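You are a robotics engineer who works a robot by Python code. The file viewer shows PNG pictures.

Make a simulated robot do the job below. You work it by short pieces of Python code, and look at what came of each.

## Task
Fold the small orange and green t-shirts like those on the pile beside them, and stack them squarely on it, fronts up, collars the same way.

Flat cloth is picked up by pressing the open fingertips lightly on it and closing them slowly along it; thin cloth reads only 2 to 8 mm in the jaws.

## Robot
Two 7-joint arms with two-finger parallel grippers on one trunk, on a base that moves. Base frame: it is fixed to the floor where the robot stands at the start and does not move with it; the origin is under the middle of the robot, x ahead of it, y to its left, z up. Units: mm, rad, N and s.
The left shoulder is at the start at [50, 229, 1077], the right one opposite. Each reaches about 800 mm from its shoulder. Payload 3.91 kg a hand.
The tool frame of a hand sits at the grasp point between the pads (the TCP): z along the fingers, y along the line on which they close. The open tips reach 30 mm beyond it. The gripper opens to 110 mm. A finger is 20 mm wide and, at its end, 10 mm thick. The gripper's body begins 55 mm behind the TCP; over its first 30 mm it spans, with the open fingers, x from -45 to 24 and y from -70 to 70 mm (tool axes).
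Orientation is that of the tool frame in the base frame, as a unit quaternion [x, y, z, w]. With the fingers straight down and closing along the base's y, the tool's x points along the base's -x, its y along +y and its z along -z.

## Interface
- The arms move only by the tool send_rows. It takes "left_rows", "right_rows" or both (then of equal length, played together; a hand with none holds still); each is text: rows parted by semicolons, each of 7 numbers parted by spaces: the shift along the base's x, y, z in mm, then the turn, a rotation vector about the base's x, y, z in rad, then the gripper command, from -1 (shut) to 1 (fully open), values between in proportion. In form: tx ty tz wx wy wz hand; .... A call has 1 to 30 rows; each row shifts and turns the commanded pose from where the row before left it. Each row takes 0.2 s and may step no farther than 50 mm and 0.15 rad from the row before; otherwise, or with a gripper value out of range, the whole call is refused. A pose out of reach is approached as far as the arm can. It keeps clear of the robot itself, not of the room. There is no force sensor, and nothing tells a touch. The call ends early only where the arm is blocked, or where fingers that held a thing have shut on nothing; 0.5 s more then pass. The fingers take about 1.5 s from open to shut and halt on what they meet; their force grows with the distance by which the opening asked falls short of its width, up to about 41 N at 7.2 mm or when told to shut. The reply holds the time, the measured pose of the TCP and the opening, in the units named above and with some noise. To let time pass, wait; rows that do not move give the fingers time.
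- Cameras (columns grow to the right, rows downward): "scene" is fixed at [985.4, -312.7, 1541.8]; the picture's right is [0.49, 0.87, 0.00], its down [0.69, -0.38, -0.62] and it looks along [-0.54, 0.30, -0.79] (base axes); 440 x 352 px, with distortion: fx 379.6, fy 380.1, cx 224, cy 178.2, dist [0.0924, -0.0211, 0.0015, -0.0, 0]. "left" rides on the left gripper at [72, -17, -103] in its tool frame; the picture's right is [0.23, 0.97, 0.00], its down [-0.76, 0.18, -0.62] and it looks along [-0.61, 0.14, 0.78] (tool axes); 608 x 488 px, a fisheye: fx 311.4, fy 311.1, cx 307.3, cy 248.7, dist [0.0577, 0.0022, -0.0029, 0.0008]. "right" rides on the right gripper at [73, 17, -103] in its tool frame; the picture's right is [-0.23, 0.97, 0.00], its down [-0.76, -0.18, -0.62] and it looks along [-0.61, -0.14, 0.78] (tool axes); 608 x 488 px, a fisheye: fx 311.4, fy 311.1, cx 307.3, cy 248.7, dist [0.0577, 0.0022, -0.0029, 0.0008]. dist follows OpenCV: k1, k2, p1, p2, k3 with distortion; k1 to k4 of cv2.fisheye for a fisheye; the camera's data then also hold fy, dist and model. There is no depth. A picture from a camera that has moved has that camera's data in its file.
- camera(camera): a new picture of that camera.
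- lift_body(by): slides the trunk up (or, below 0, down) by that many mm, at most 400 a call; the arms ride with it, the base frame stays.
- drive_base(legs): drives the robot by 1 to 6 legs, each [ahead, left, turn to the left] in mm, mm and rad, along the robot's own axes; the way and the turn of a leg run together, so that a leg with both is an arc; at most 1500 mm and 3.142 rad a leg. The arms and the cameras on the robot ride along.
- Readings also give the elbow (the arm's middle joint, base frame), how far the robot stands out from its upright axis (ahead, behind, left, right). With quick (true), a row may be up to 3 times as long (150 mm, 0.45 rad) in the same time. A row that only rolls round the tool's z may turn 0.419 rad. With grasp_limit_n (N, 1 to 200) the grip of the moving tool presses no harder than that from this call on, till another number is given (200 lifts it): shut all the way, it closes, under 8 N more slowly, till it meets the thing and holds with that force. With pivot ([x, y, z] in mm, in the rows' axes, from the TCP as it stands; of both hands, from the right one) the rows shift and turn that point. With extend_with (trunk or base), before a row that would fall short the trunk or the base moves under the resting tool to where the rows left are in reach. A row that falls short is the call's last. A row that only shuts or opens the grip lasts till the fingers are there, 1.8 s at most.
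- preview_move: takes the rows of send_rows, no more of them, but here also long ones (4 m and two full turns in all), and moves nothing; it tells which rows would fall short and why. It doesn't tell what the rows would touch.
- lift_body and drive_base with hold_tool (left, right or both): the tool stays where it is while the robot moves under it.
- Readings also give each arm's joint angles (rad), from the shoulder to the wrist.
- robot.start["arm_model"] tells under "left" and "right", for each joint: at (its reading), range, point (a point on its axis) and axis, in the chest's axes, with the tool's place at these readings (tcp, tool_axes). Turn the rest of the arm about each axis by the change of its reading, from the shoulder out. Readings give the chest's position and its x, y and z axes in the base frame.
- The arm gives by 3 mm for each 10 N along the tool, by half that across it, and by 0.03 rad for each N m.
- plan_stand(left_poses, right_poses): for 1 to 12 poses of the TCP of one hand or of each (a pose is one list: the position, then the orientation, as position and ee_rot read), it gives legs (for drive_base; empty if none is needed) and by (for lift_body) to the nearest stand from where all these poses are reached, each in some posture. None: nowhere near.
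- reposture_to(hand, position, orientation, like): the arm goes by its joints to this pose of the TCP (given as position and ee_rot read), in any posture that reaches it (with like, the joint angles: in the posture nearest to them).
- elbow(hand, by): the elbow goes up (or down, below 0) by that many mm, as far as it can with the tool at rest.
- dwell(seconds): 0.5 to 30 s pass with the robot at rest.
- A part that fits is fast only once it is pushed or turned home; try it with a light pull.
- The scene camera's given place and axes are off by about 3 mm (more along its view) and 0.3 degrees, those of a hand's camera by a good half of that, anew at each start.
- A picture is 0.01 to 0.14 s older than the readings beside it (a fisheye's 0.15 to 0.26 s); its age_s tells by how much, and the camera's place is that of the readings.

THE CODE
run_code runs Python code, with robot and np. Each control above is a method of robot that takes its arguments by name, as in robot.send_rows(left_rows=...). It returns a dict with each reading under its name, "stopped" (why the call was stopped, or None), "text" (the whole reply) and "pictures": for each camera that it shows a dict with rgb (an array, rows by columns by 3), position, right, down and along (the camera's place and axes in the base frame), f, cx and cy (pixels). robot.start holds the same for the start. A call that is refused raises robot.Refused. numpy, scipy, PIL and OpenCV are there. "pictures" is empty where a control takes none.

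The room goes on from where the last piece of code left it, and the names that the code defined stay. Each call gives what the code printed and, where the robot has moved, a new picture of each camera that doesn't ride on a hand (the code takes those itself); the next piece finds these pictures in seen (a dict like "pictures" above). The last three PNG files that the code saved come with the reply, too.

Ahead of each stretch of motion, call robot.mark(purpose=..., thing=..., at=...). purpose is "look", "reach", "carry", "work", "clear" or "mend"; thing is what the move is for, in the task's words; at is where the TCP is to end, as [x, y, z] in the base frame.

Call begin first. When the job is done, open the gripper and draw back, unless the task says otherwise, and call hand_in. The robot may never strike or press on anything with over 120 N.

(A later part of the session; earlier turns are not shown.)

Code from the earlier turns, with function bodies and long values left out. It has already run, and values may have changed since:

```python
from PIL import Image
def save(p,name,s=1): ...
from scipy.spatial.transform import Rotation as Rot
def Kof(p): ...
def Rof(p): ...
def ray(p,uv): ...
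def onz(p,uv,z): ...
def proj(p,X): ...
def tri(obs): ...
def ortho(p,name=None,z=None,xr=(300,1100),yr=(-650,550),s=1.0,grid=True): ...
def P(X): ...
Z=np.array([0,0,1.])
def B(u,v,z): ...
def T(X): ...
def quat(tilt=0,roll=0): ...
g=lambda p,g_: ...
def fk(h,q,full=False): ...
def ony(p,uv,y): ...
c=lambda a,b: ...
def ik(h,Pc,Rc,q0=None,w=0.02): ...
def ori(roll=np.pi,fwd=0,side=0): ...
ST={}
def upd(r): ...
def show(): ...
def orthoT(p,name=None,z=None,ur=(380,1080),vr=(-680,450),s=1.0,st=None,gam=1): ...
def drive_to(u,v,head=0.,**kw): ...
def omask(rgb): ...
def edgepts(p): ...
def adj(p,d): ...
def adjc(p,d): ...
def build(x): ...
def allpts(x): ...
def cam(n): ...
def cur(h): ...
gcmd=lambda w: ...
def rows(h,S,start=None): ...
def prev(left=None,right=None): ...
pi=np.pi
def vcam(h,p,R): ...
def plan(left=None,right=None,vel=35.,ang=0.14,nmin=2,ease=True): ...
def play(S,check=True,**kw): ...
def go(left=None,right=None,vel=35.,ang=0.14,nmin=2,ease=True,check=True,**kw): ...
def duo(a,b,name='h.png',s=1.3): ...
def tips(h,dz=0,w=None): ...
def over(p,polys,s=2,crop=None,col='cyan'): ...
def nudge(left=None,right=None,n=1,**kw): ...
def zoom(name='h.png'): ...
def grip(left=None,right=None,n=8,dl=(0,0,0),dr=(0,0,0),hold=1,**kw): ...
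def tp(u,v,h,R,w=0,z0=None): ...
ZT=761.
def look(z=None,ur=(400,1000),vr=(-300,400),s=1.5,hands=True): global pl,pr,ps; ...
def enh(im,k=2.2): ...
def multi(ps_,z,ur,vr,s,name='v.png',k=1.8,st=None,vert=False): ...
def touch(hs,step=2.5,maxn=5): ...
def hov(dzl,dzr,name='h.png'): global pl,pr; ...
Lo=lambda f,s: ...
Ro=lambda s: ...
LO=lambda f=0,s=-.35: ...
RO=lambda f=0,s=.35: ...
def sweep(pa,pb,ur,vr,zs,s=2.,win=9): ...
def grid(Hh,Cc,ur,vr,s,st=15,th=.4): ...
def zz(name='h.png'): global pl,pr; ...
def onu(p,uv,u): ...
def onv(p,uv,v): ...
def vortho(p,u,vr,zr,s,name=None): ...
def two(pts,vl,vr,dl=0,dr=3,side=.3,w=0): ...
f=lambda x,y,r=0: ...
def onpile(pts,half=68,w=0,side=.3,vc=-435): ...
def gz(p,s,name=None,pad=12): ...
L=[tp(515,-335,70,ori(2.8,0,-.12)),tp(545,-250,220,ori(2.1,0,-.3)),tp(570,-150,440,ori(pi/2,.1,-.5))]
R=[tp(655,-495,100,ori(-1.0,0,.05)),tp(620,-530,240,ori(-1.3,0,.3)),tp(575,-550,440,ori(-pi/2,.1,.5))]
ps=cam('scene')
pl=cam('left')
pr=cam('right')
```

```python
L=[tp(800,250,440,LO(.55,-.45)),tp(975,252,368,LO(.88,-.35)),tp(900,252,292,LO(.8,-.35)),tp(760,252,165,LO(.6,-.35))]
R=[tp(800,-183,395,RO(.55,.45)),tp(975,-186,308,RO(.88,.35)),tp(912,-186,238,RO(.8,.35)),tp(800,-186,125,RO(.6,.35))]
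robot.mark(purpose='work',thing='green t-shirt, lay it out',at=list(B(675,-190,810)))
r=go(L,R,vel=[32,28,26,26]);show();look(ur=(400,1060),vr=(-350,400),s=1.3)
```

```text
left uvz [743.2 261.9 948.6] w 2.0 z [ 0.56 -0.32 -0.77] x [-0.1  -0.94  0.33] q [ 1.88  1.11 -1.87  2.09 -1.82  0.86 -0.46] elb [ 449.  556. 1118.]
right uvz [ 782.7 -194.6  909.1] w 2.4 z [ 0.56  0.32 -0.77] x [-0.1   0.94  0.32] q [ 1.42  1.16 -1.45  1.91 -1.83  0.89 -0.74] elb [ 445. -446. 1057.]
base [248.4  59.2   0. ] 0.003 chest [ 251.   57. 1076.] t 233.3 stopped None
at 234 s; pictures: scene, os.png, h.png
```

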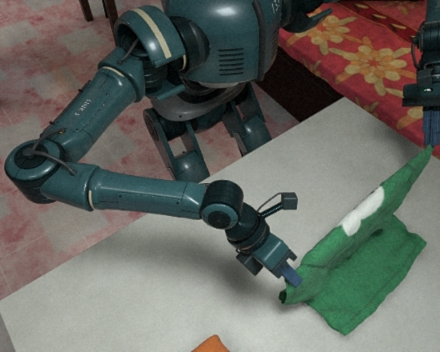

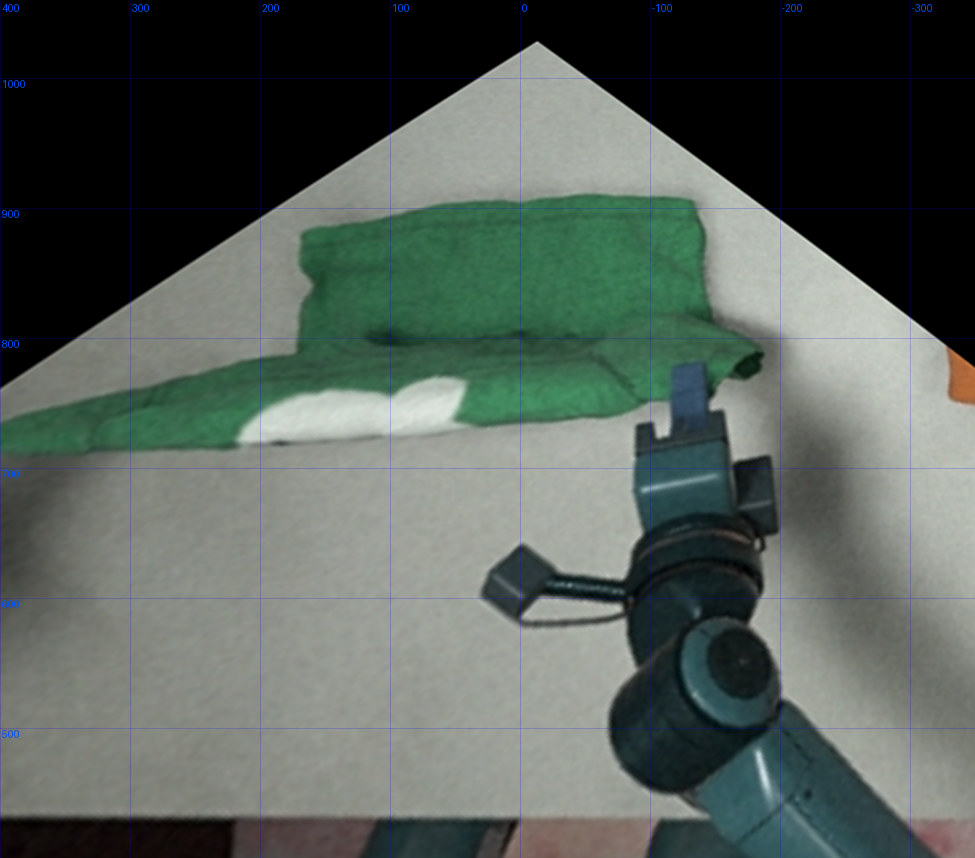

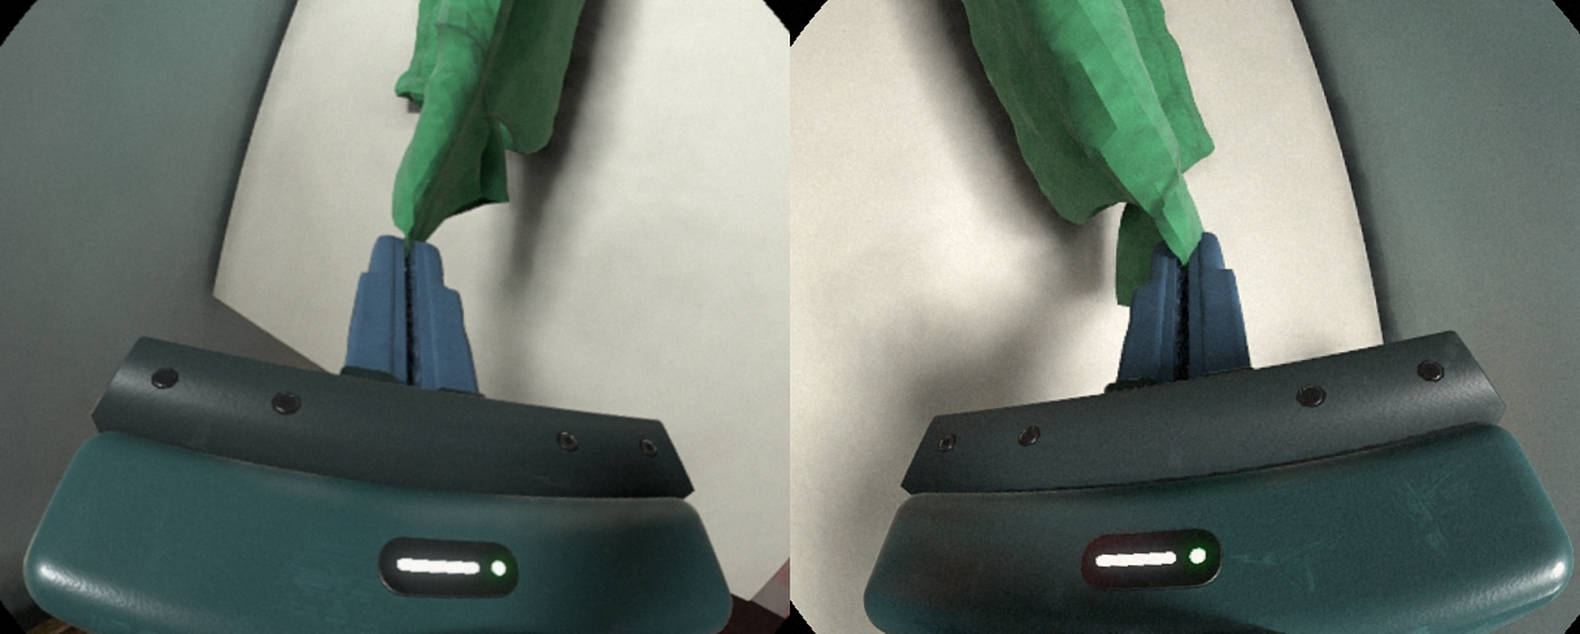

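```python
L=[tp(660,252,95,LO(.45,-.35)),tp(585,250,38,LO(.3,-.35)),tp(560,248,20,LO(.25,-.35))]
R=[tp(715,-186,72,RO(.45,.35)),tp(650,-186,32,RO(.3,.35)),tp(628,-186,22,RO(.25,.35))]
r=go(L,R,vel=[24,22,14]);show();look(ur=(400,1060),vr=(-350,400),s=1.3)
```

```text
left uvz [552.9 258.6 808.5] w 2.0 z [ 0.24 -0.34 -0.91] x [-0.05 -0.94  0.34] q [ 1.63  1.34 -2.09  2.5  -2.08  0.87 -0.3 ] elb [ 389.  584. 1072.]
right uvz [ 620.5 -196.6  810.4] w 2.4 z [ 0.24  0.34 -0.91] x [-0.04  0.94  0.34] q [ 1.26  1.39 -1.59  2.24 -1.78  0.93 -0.71] elb [ 374. -472. 1053.]
base [248.3  59.2   0. ] 0.003 chest [ 251.   57. 1077.] t 236.7 stopped None
at 239 s; pictures: scene, os.png, h.png
```

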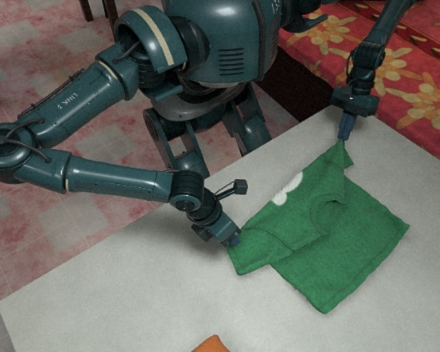

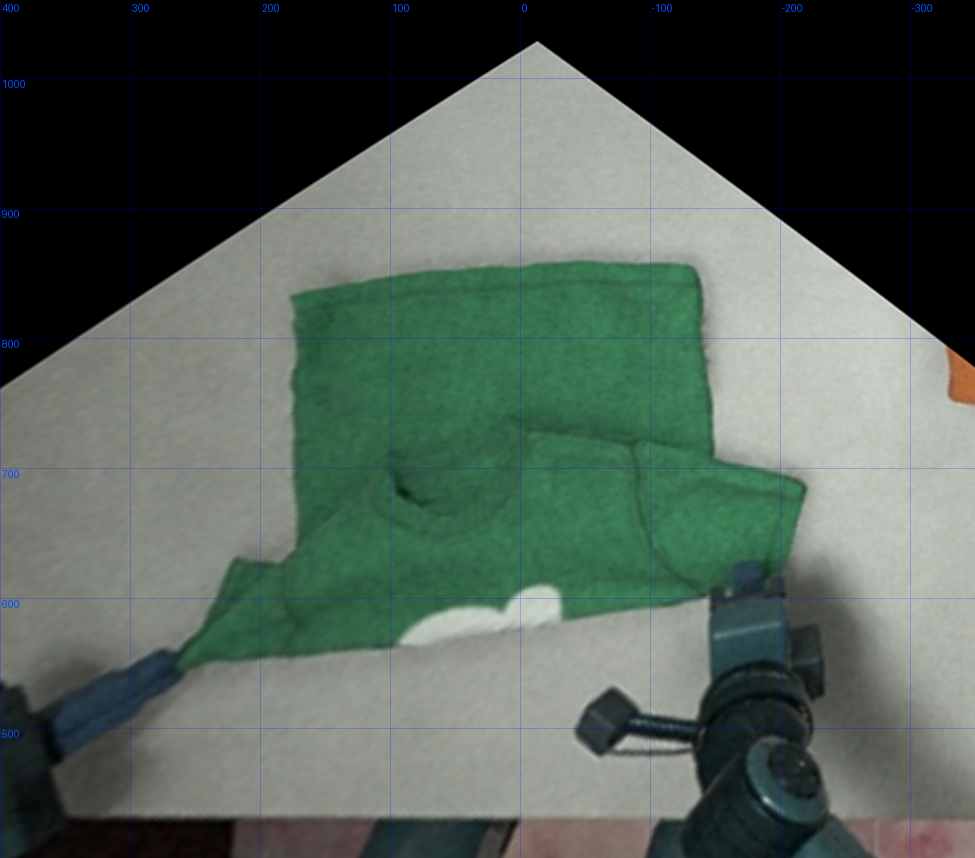

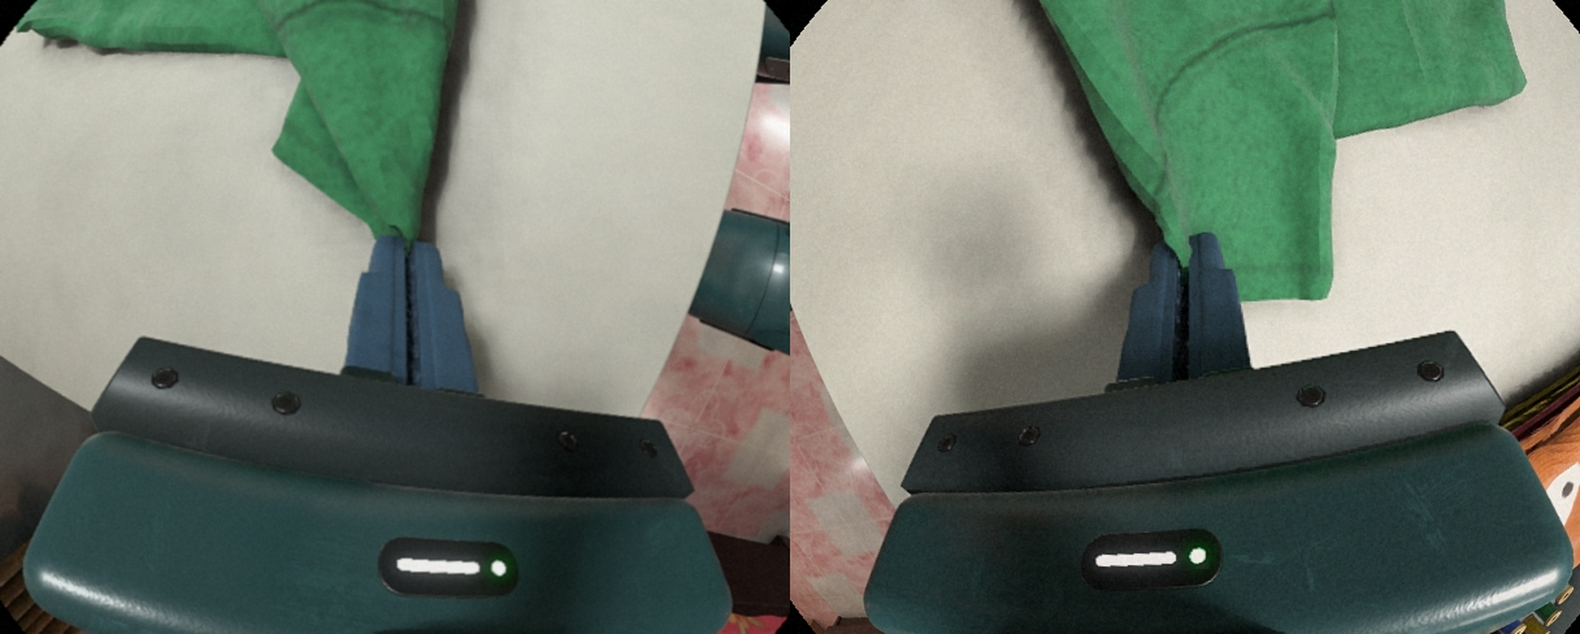

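```python
def oriy(roll,tilt=0,lean=0):
    "roll about the vertical, then tilt about the tool's x (one fingertip lower) and lean about its y"
    return ori(roll)*Rot.from_rotvec([tilt,lean,0])
def hook(roll,n,tilt=.1):
    "orientation with the fingertip on side n (u,v) lower"
    R=ori(roll);n=np.array([n[0],n[1],0.]);n/=np.linalg.norm(n)
    return Rot.from_rotvec(np.cross(Z,B(*n))*tilt)*R
Rl=hook(pi/2+.66,(.79,.62));Rr=hook(-pi/2-.16,(.99,-.16))
print(T(Rl.apply([0,0,1])),T(Rl.apply([0,1,0])),T(Rr.apply([0,0,1])),T(Rr.apply([0,1,0])))
L=[tp(560,250,22,LO(.25,-.35),22),tp(562,262,48,LO(.2,-.3),28),tp(605,215,62,ori(pi/2+.4,0,-.12),28),tp(628,175,40,Rl,28)]
R=[tp(628,-188,24,RO(.25,.35),22),tp(630,-198,52,RO(.2,.3),28),tp(685,-135,64,ori(-pi/2-.1,0,.1),28),tp(717,-90,40,Rr,28)]
robot.mark(purpose='reach',thing='green t-shirt, shoulders',at=list(B(*R[-1][0])))
r=go(L,R,vel=[1.2,16,28,20]);show()
def hov2(dzl,dzr,name='h.png',k=1.8):
    global pl,pr,ps
    pl=cam('left');pr=cam('right');ps=cam('scene')
    Image.fromarray(enh(np.hstack([over(pl,tips('left')+tips('left',dzl),3,(180,50,470,290)),over(pr,tips('right')+tips('right',dzr),3,(150,50,440,290))]),k)).save(name)
hov2(-34,-34);orthoT(ps,'os.png',z=766,ur=(450,950),vr=(-300,350),s=1.6)
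```

```text
[-0.07853533 -0.06163532 -0.99500417] [-0.78606225 -0.61003256  0.09983196] [-0.0985546   0.01592802 -0.99500417] [ 0.98229544 -0.15852114 -0.09983341]
left uvz [630.3 176.5 831. ] w 29.1 z [-0.08 -0.07 -0.99] x [ 0.62 -0.79  0.  ] q [ 1.72  0.66 -1.94  2.   -1.48  1.23  0.38] elb [ 555.  461. 1109.]
right uvz [720.2 -89.9 830.3] w 29.1 z [-0.1   0.02 -1.  ] x [ 0.16  0.99 -0.  ] q [ 1.46  0.62 -1.6   1.63 -1.58  1.52 -0.4 ] elb [ 564. -336. 1047.]
base [248.3  59.2   0. ] 0.003 chest [ 251.   57. 1077.] t 242.1 stopped None
at 242 s; pictures: scene, h.png, os.png
```

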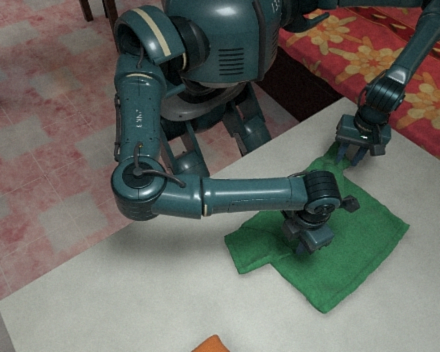

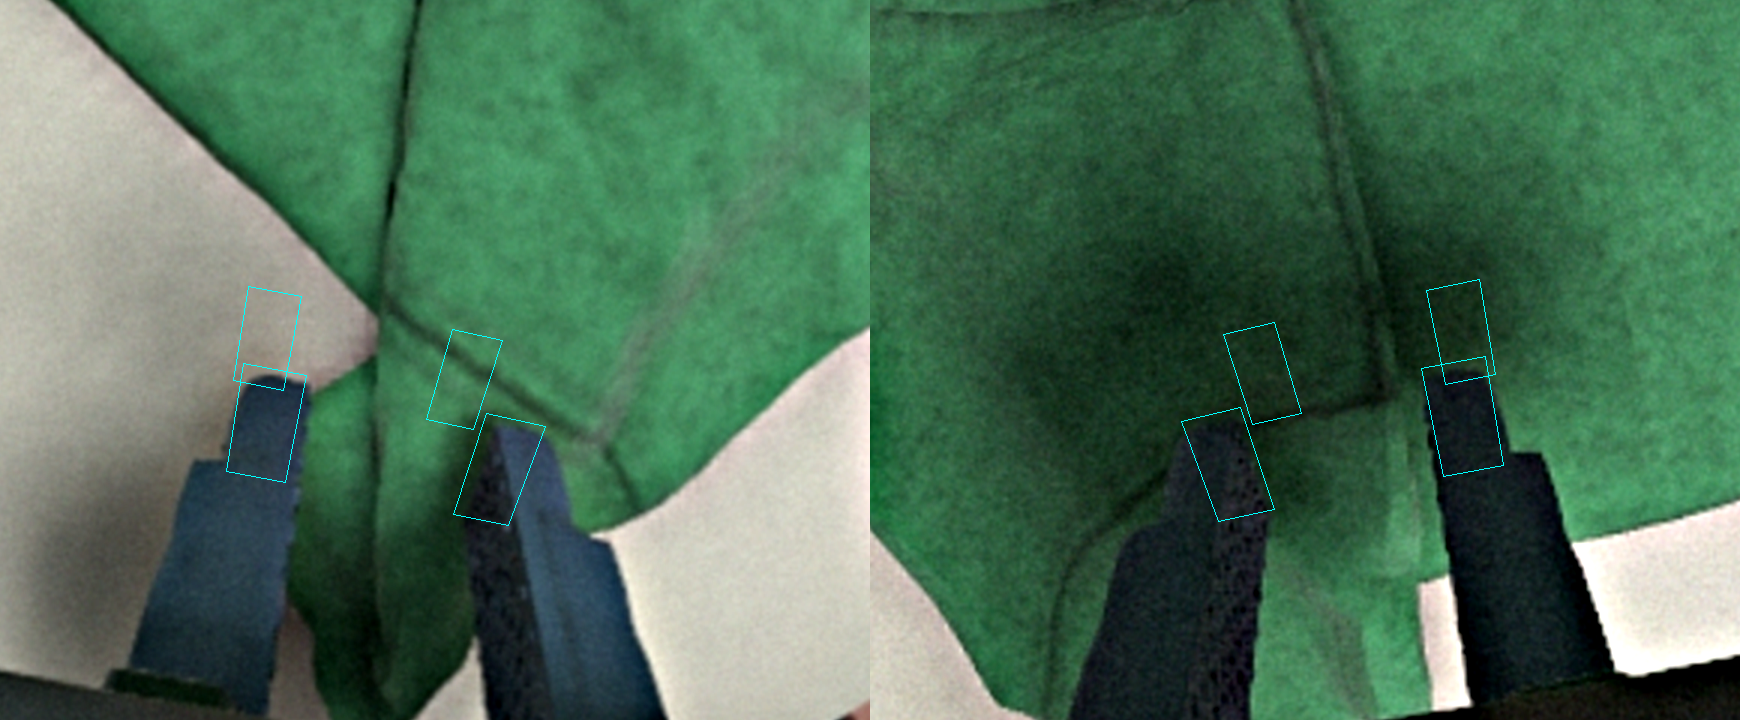

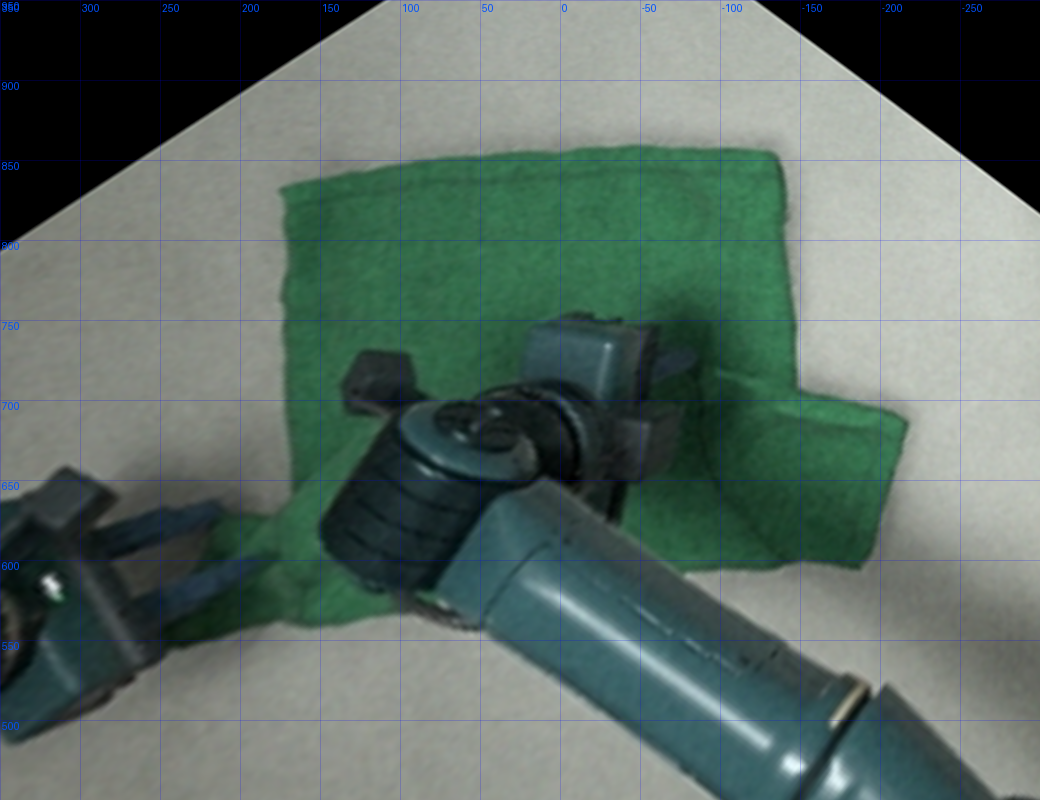

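```python
import inspect
print(cur('left'));print(cur('right'))
```

```text
(array([630.31833995, 176.53676762, 831.        ]), Rotation.from_matrix(array([[ 0.72580763, -0.68462451, -0.06702662],
                            [-0.6878863 , -0.72178035, -0.07645624],
                            [ 0.00396532,  0.10159922, -0.99481751]])))
(array([720.17365889, -89.93676138, 830.3       ]), Rotation.from_matrix(array([[ 1.55306531e-02,  9.94982989e-01, -9.88314290e-02],
                            [ 9.99879096e-01, -1.55306531e-02,  7.69388336e-04],
                            [-7.69388336e-04, -9.88314290e-02, -9.95103892e-01]])))
at 242 s; pictures: none, as the robot has not moved
```

```python
hov2(38,36)
orthoT(ps,'os.png',z=ZT+8,ur=(400,1060),vr=(-600,400),s=1.3)
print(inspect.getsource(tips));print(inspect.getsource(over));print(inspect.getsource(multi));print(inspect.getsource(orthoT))
multi([pl,pr],ZT+8,(500,950),(-250,330),2,1.6)
```

```text
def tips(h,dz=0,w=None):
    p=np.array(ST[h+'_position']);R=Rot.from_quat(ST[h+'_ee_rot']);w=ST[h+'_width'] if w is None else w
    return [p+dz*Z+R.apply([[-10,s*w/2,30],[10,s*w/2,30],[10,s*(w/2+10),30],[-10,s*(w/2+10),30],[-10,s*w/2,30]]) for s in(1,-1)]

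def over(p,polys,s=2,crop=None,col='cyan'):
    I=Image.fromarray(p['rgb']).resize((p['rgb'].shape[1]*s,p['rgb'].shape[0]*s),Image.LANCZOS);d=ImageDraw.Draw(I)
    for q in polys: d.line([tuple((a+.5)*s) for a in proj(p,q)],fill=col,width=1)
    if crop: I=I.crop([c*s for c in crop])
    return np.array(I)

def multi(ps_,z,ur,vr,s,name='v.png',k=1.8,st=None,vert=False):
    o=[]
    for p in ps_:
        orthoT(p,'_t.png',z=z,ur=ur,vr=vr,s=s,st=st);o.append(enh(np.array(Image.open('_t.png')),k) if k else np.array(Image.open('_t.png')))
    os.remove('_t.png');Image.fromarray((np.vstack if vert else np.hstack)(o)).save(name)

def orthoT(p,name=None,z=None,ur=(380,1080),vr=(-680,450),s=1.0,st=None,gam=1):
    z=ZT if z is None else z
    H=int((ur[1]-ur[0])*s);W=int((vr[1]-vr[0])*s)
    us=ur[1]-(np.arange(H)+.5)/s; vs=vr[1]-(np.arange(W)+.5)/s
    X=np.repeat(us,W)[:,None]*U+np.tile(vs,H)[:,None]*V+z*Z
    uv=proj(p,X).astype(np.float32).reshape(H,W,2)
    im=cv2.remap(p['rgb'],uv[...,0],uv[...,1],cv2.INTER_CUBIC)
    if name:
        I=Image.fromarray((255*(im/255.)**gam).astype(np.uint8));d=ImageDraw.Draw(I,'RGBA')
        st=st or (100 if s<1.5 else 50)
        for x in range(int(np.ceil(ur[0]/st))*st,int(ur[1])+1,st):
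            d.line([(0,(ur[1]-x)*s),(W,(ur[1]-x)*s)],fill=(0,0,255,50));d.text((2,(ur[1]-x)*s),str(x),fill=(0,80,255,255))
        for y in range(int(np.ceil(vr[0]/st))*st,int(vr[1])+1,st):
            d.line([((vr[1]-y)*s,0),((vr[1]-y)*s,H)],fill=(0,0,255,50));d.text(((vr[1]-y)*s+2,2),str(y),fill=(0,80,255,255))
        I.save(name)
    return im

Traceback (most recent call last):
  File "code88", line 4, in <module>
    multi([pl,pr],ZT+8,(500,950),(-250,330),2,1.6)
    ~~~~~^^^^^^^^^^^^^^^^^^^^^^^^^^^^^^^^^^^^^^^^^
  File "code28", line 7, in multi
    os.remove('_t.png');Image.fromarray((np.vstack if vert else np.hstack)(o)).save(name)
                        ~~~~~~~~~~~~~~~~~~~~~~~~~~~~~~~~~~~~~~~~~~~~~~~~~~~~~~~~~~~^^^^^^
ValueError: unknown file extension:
at 242 s; pictures: h.png, os.png
```

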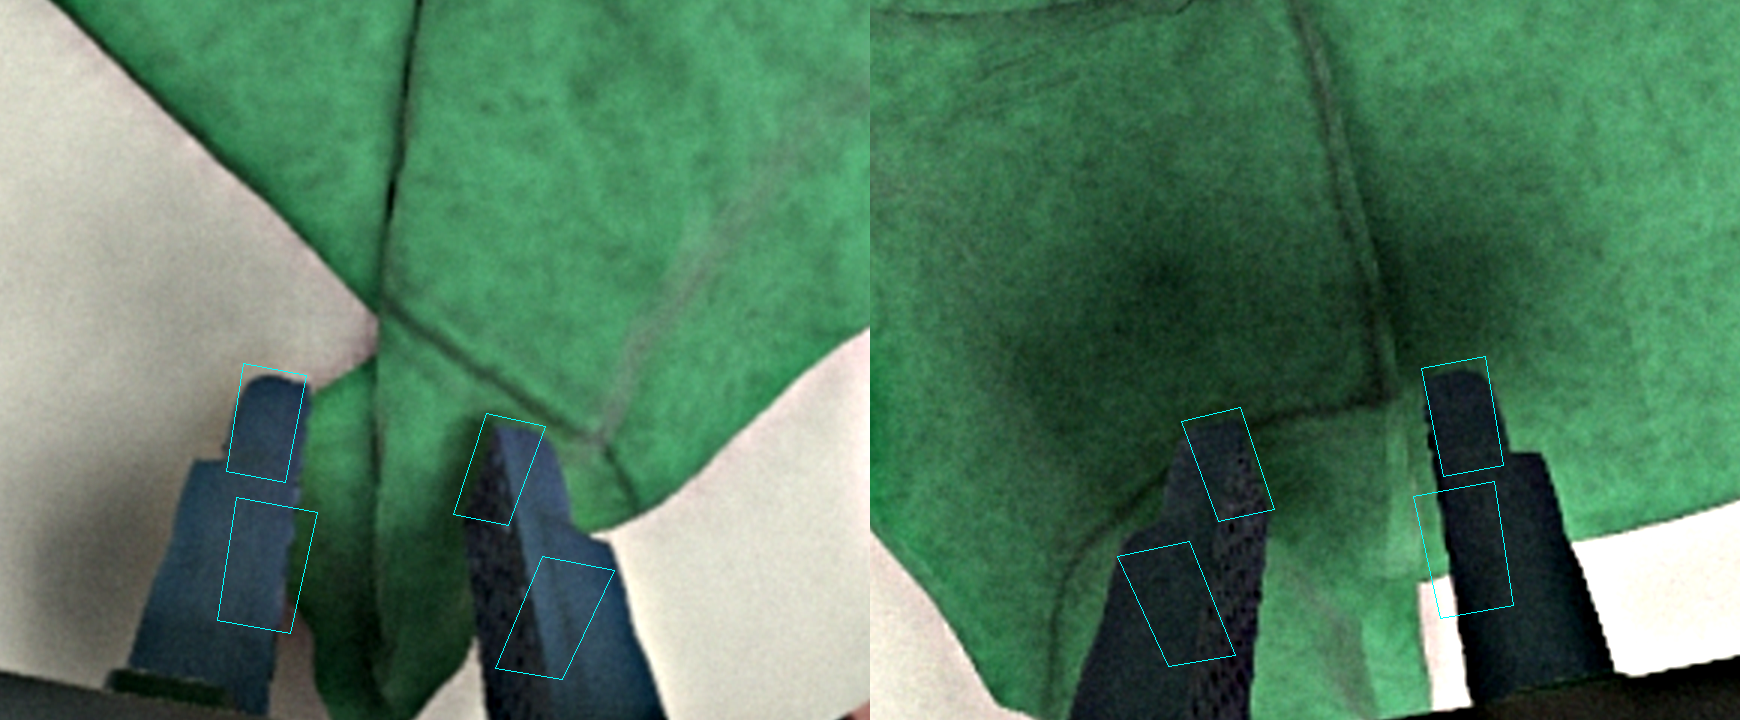

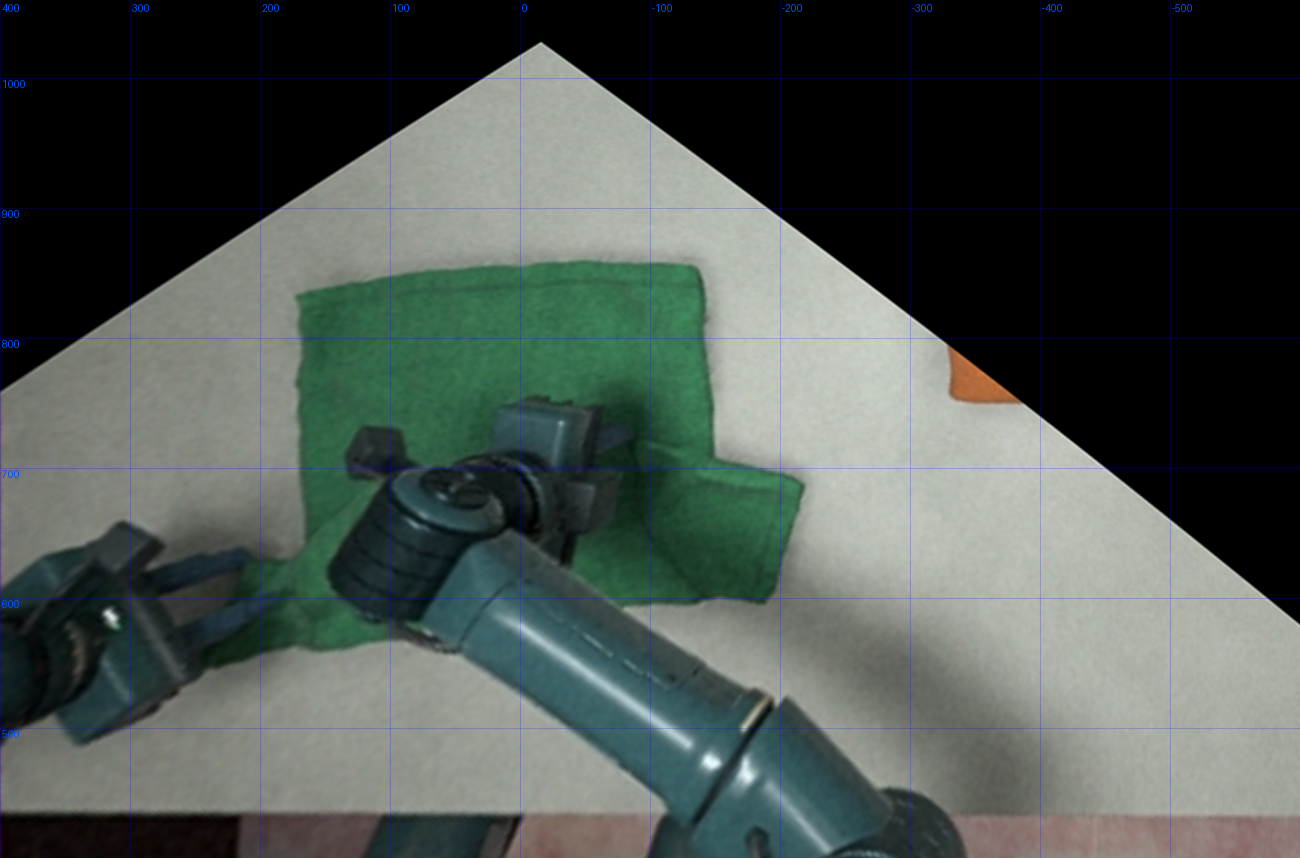

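```python
hov2(-33,-30)
multi([pl,pr],ZT+8,(480,900),(-250,330),1.6,'v.png',1.6)
duo(pl,pr)
```

```text
at 242 s; pictures: v.png, h.png
```

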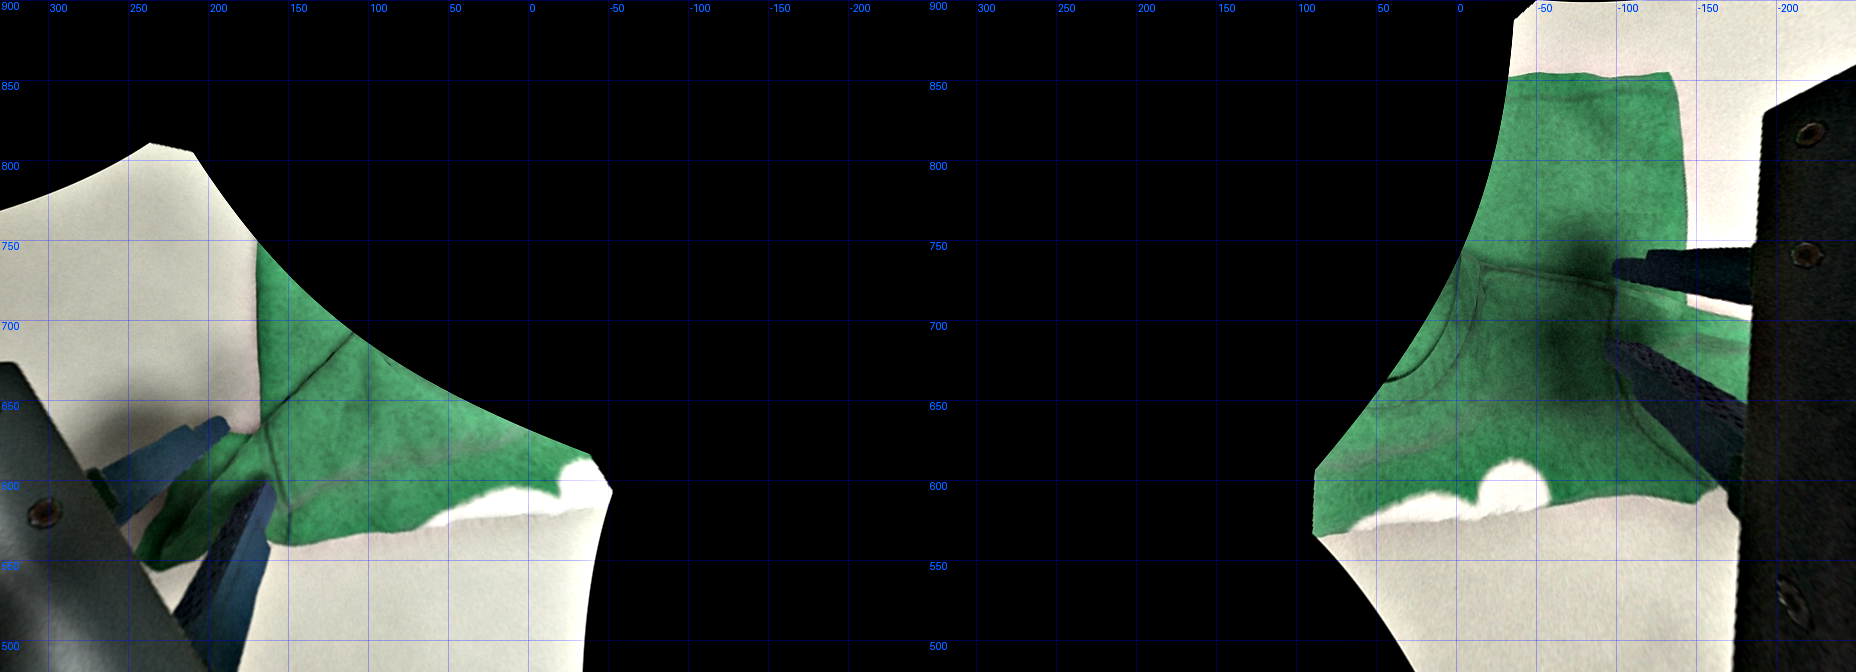

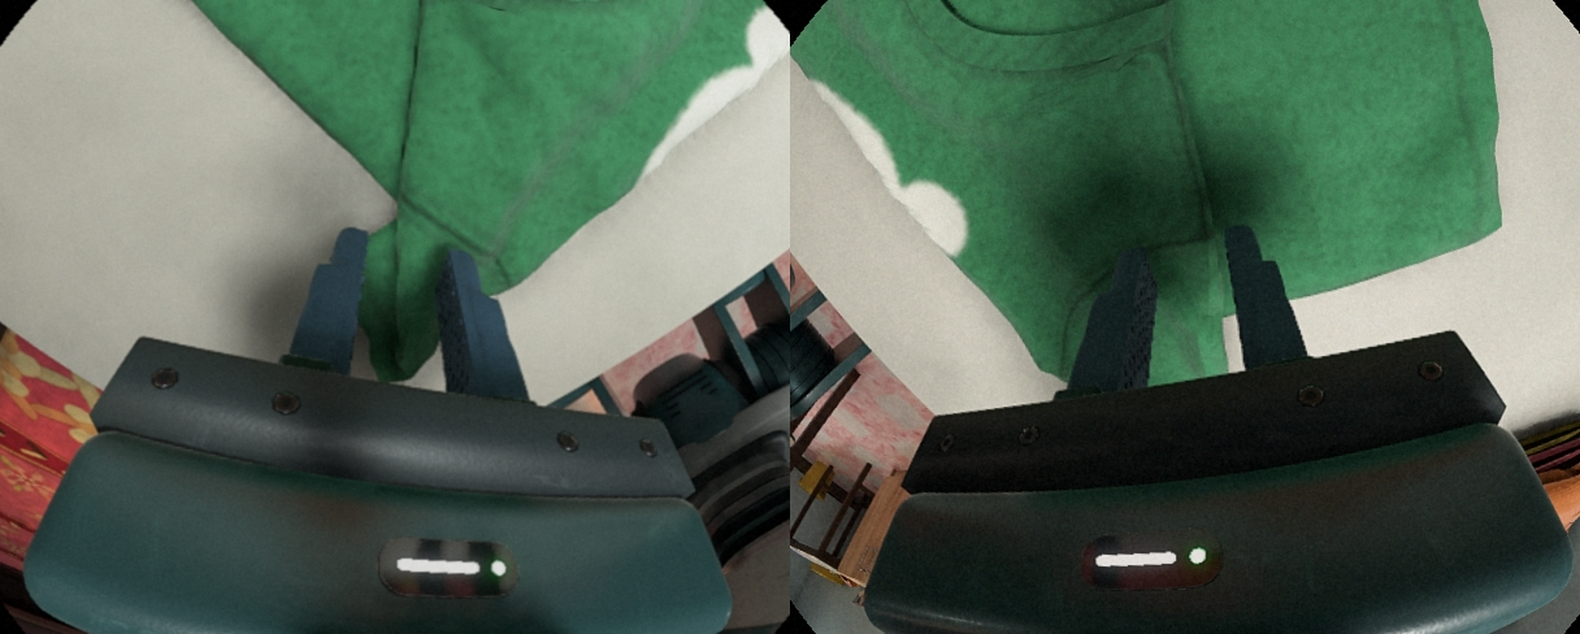

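```python
hov2(-33,-30)
```

```text
at 242 s; pictures: h.png
```

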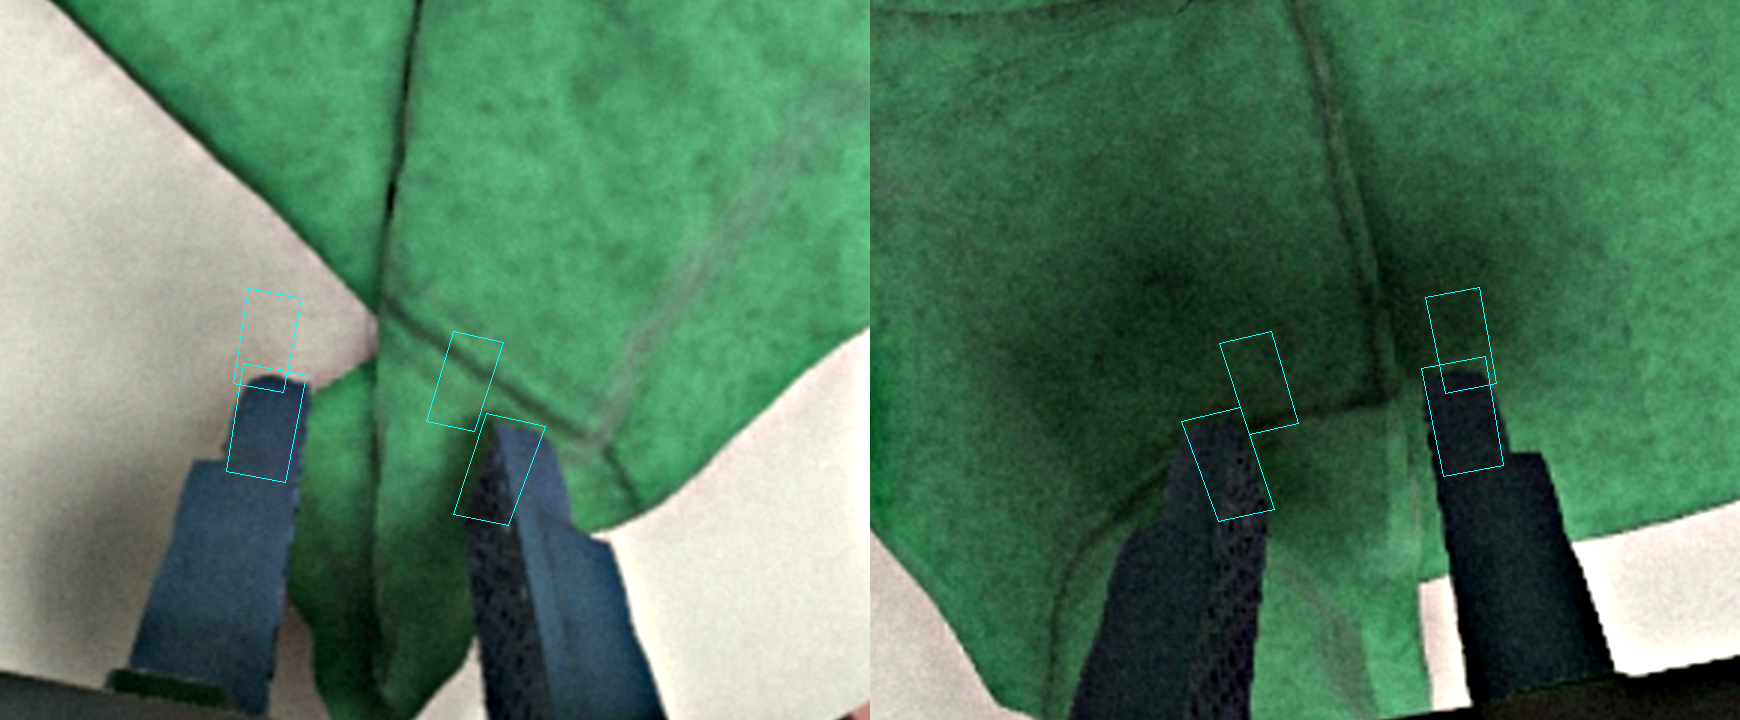

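```python
robot.mark(purpose='reach',thing='green t-shirt shoulders',at=list(B(632.7,167,796)))
nudge(left=(2.4,-9.6,-31),right=(1,-4,-30),n=3)
print(ST['left_position'],ST['right_position'])
lag=touch(['left','right'],2.5)
print(lag)
hov2(0,0)
```

```text
[602.5, 257.4, 799.7] [727.7, 11.4, 800.6]
{'left': (797.8, 0.6), 'right': (798.5, 0.4)}
{'left': (795.1, 0.4), 'right': (795.9, 0.3)}
{'left': (793.9, 1.7), 'right': (794.4, 1.3)}
{'left': 1.6999999999999318, 'right': 1.2999999999999545}
at 248 s; pictures: scene, h.png
```

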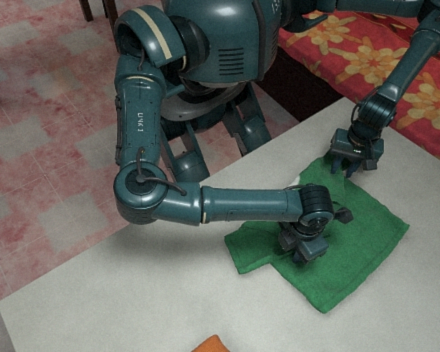

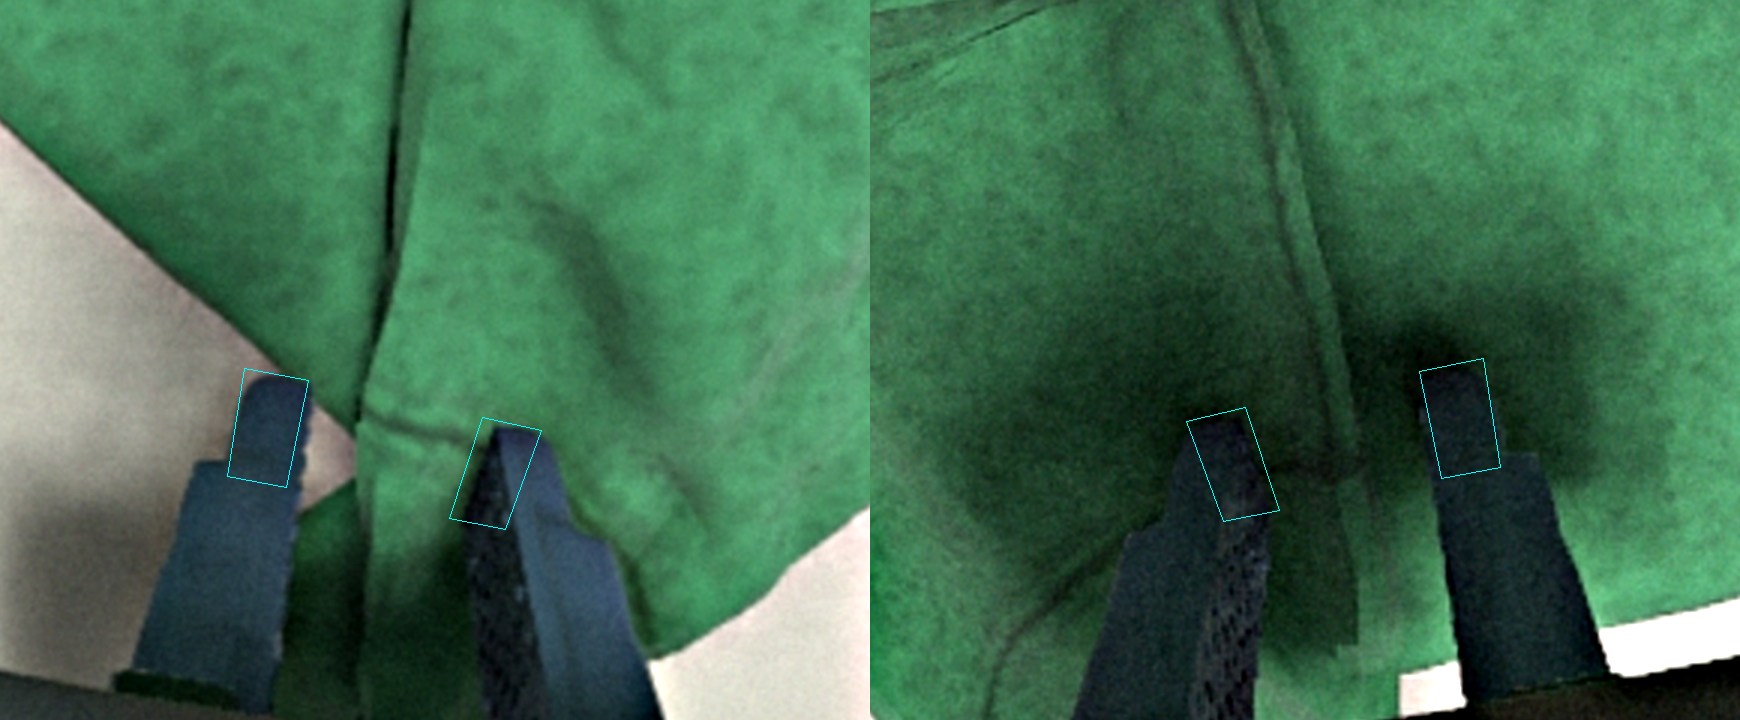

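```python
nudge(left=(0,0,4.2),right=(0,0,3.3))
print(ST['left_position'],ST['right_position'])
r=grip(0,0,n=8,dl=(-.79*9,-.62*9,0),dr=(-.99*9,.16*9,0))
print(ST['left_width'],ST['right_width'],ST['left_position'],ST['right_position'])
hov2(0,0)
```

```text
[602.2, 257.1, 796.7] [727.4, 11.1, 796.7]
2.3 2.0 [596.2, 250.7, 797.3] [718.8, 11.8, 797.1]
at 253 s; pictures: scene, h.png
```

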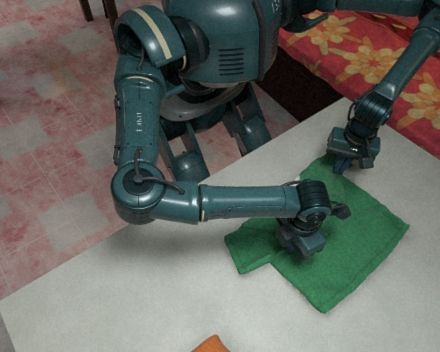

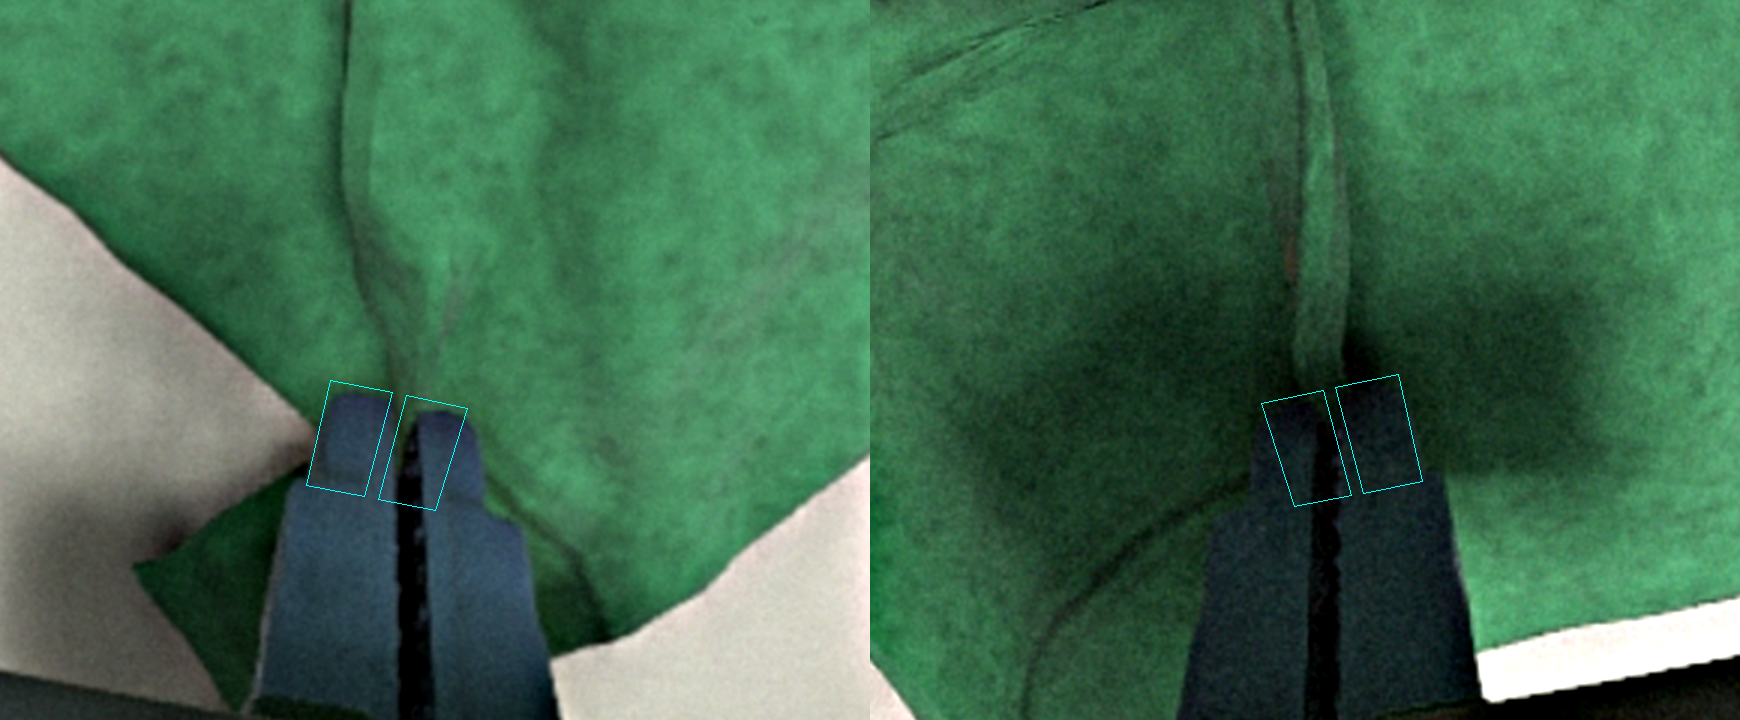

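```python
vl,vr=192,-92
L=[tp(660,172,70,ori(pi/2+.4,0,-.1)),tp(720,186,170,ori(pi/2+.1,.2,-.22))]
R=[tp(712,-92,75,ori(-pi/2-.1,0,.1)),tp(735,-92,175,ori(-pi/2,.2,.22))]
L2,R2=two([(820,320,.5),(900,420,.75),(935,430,.8)],vl,vr,0,0,.25)
L+=L2;R+=R2
robot.mark(purpose='work',thing='green t-shirt',at=list(B(*L[-1][0])))
go(L,R,vel=30)
print(ST['left_width'],ST['right_width'],cur('left')[0],cur('right')[0])
pl=cam('left');pr=cam('right');duo(pl,pr)
```

```text
2.3 1.9 [ 913.37650944  198.96894736 1210.1       ] [ 913.81702809  -98.95316653 1210.8       ]
at 258 s; pictures: scene, h.png
```

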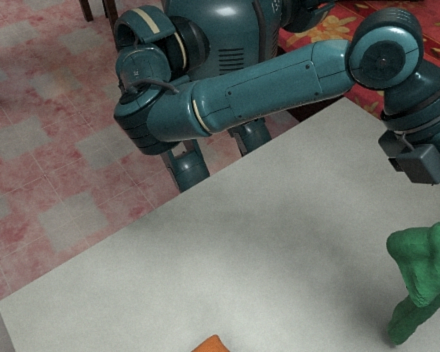

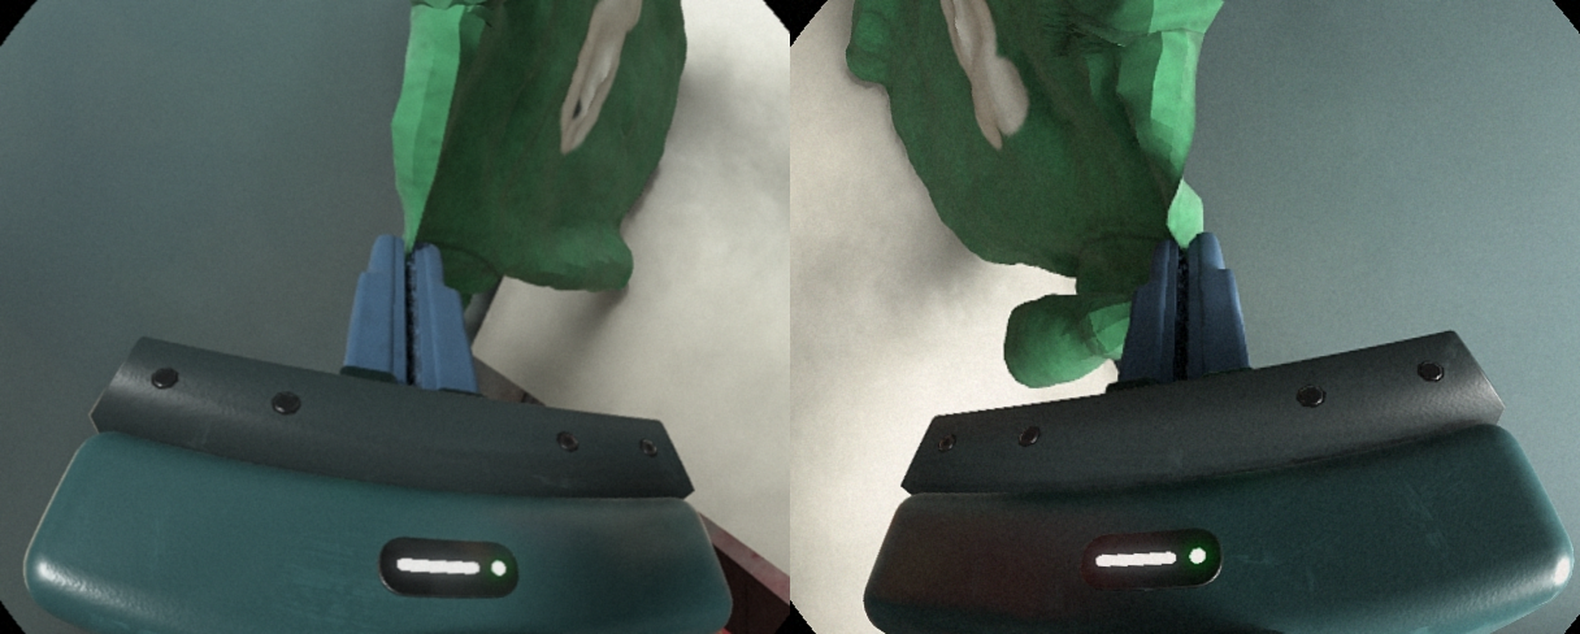

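```python
ps=cam('scene')
Image.fromarray(enh(np.array(Image.fromarray(ps['rgb']).crop((300,160,440,352)).resize((700,960),Image.LANCZOS)),1.3)).save('s.png')
g=lambda p:(255*(p['rgb']/255.)**.7).astype(np.uint8)
Image.fromarray(np.hstack([g(pl)[:260,250:608],g(pr)[:330,0:358][:260]])).resize((358*2*5//2,650),Image.LANCZOS).save('h.png')
```

```text
at 260 s; pictures: s.png, h.png
```

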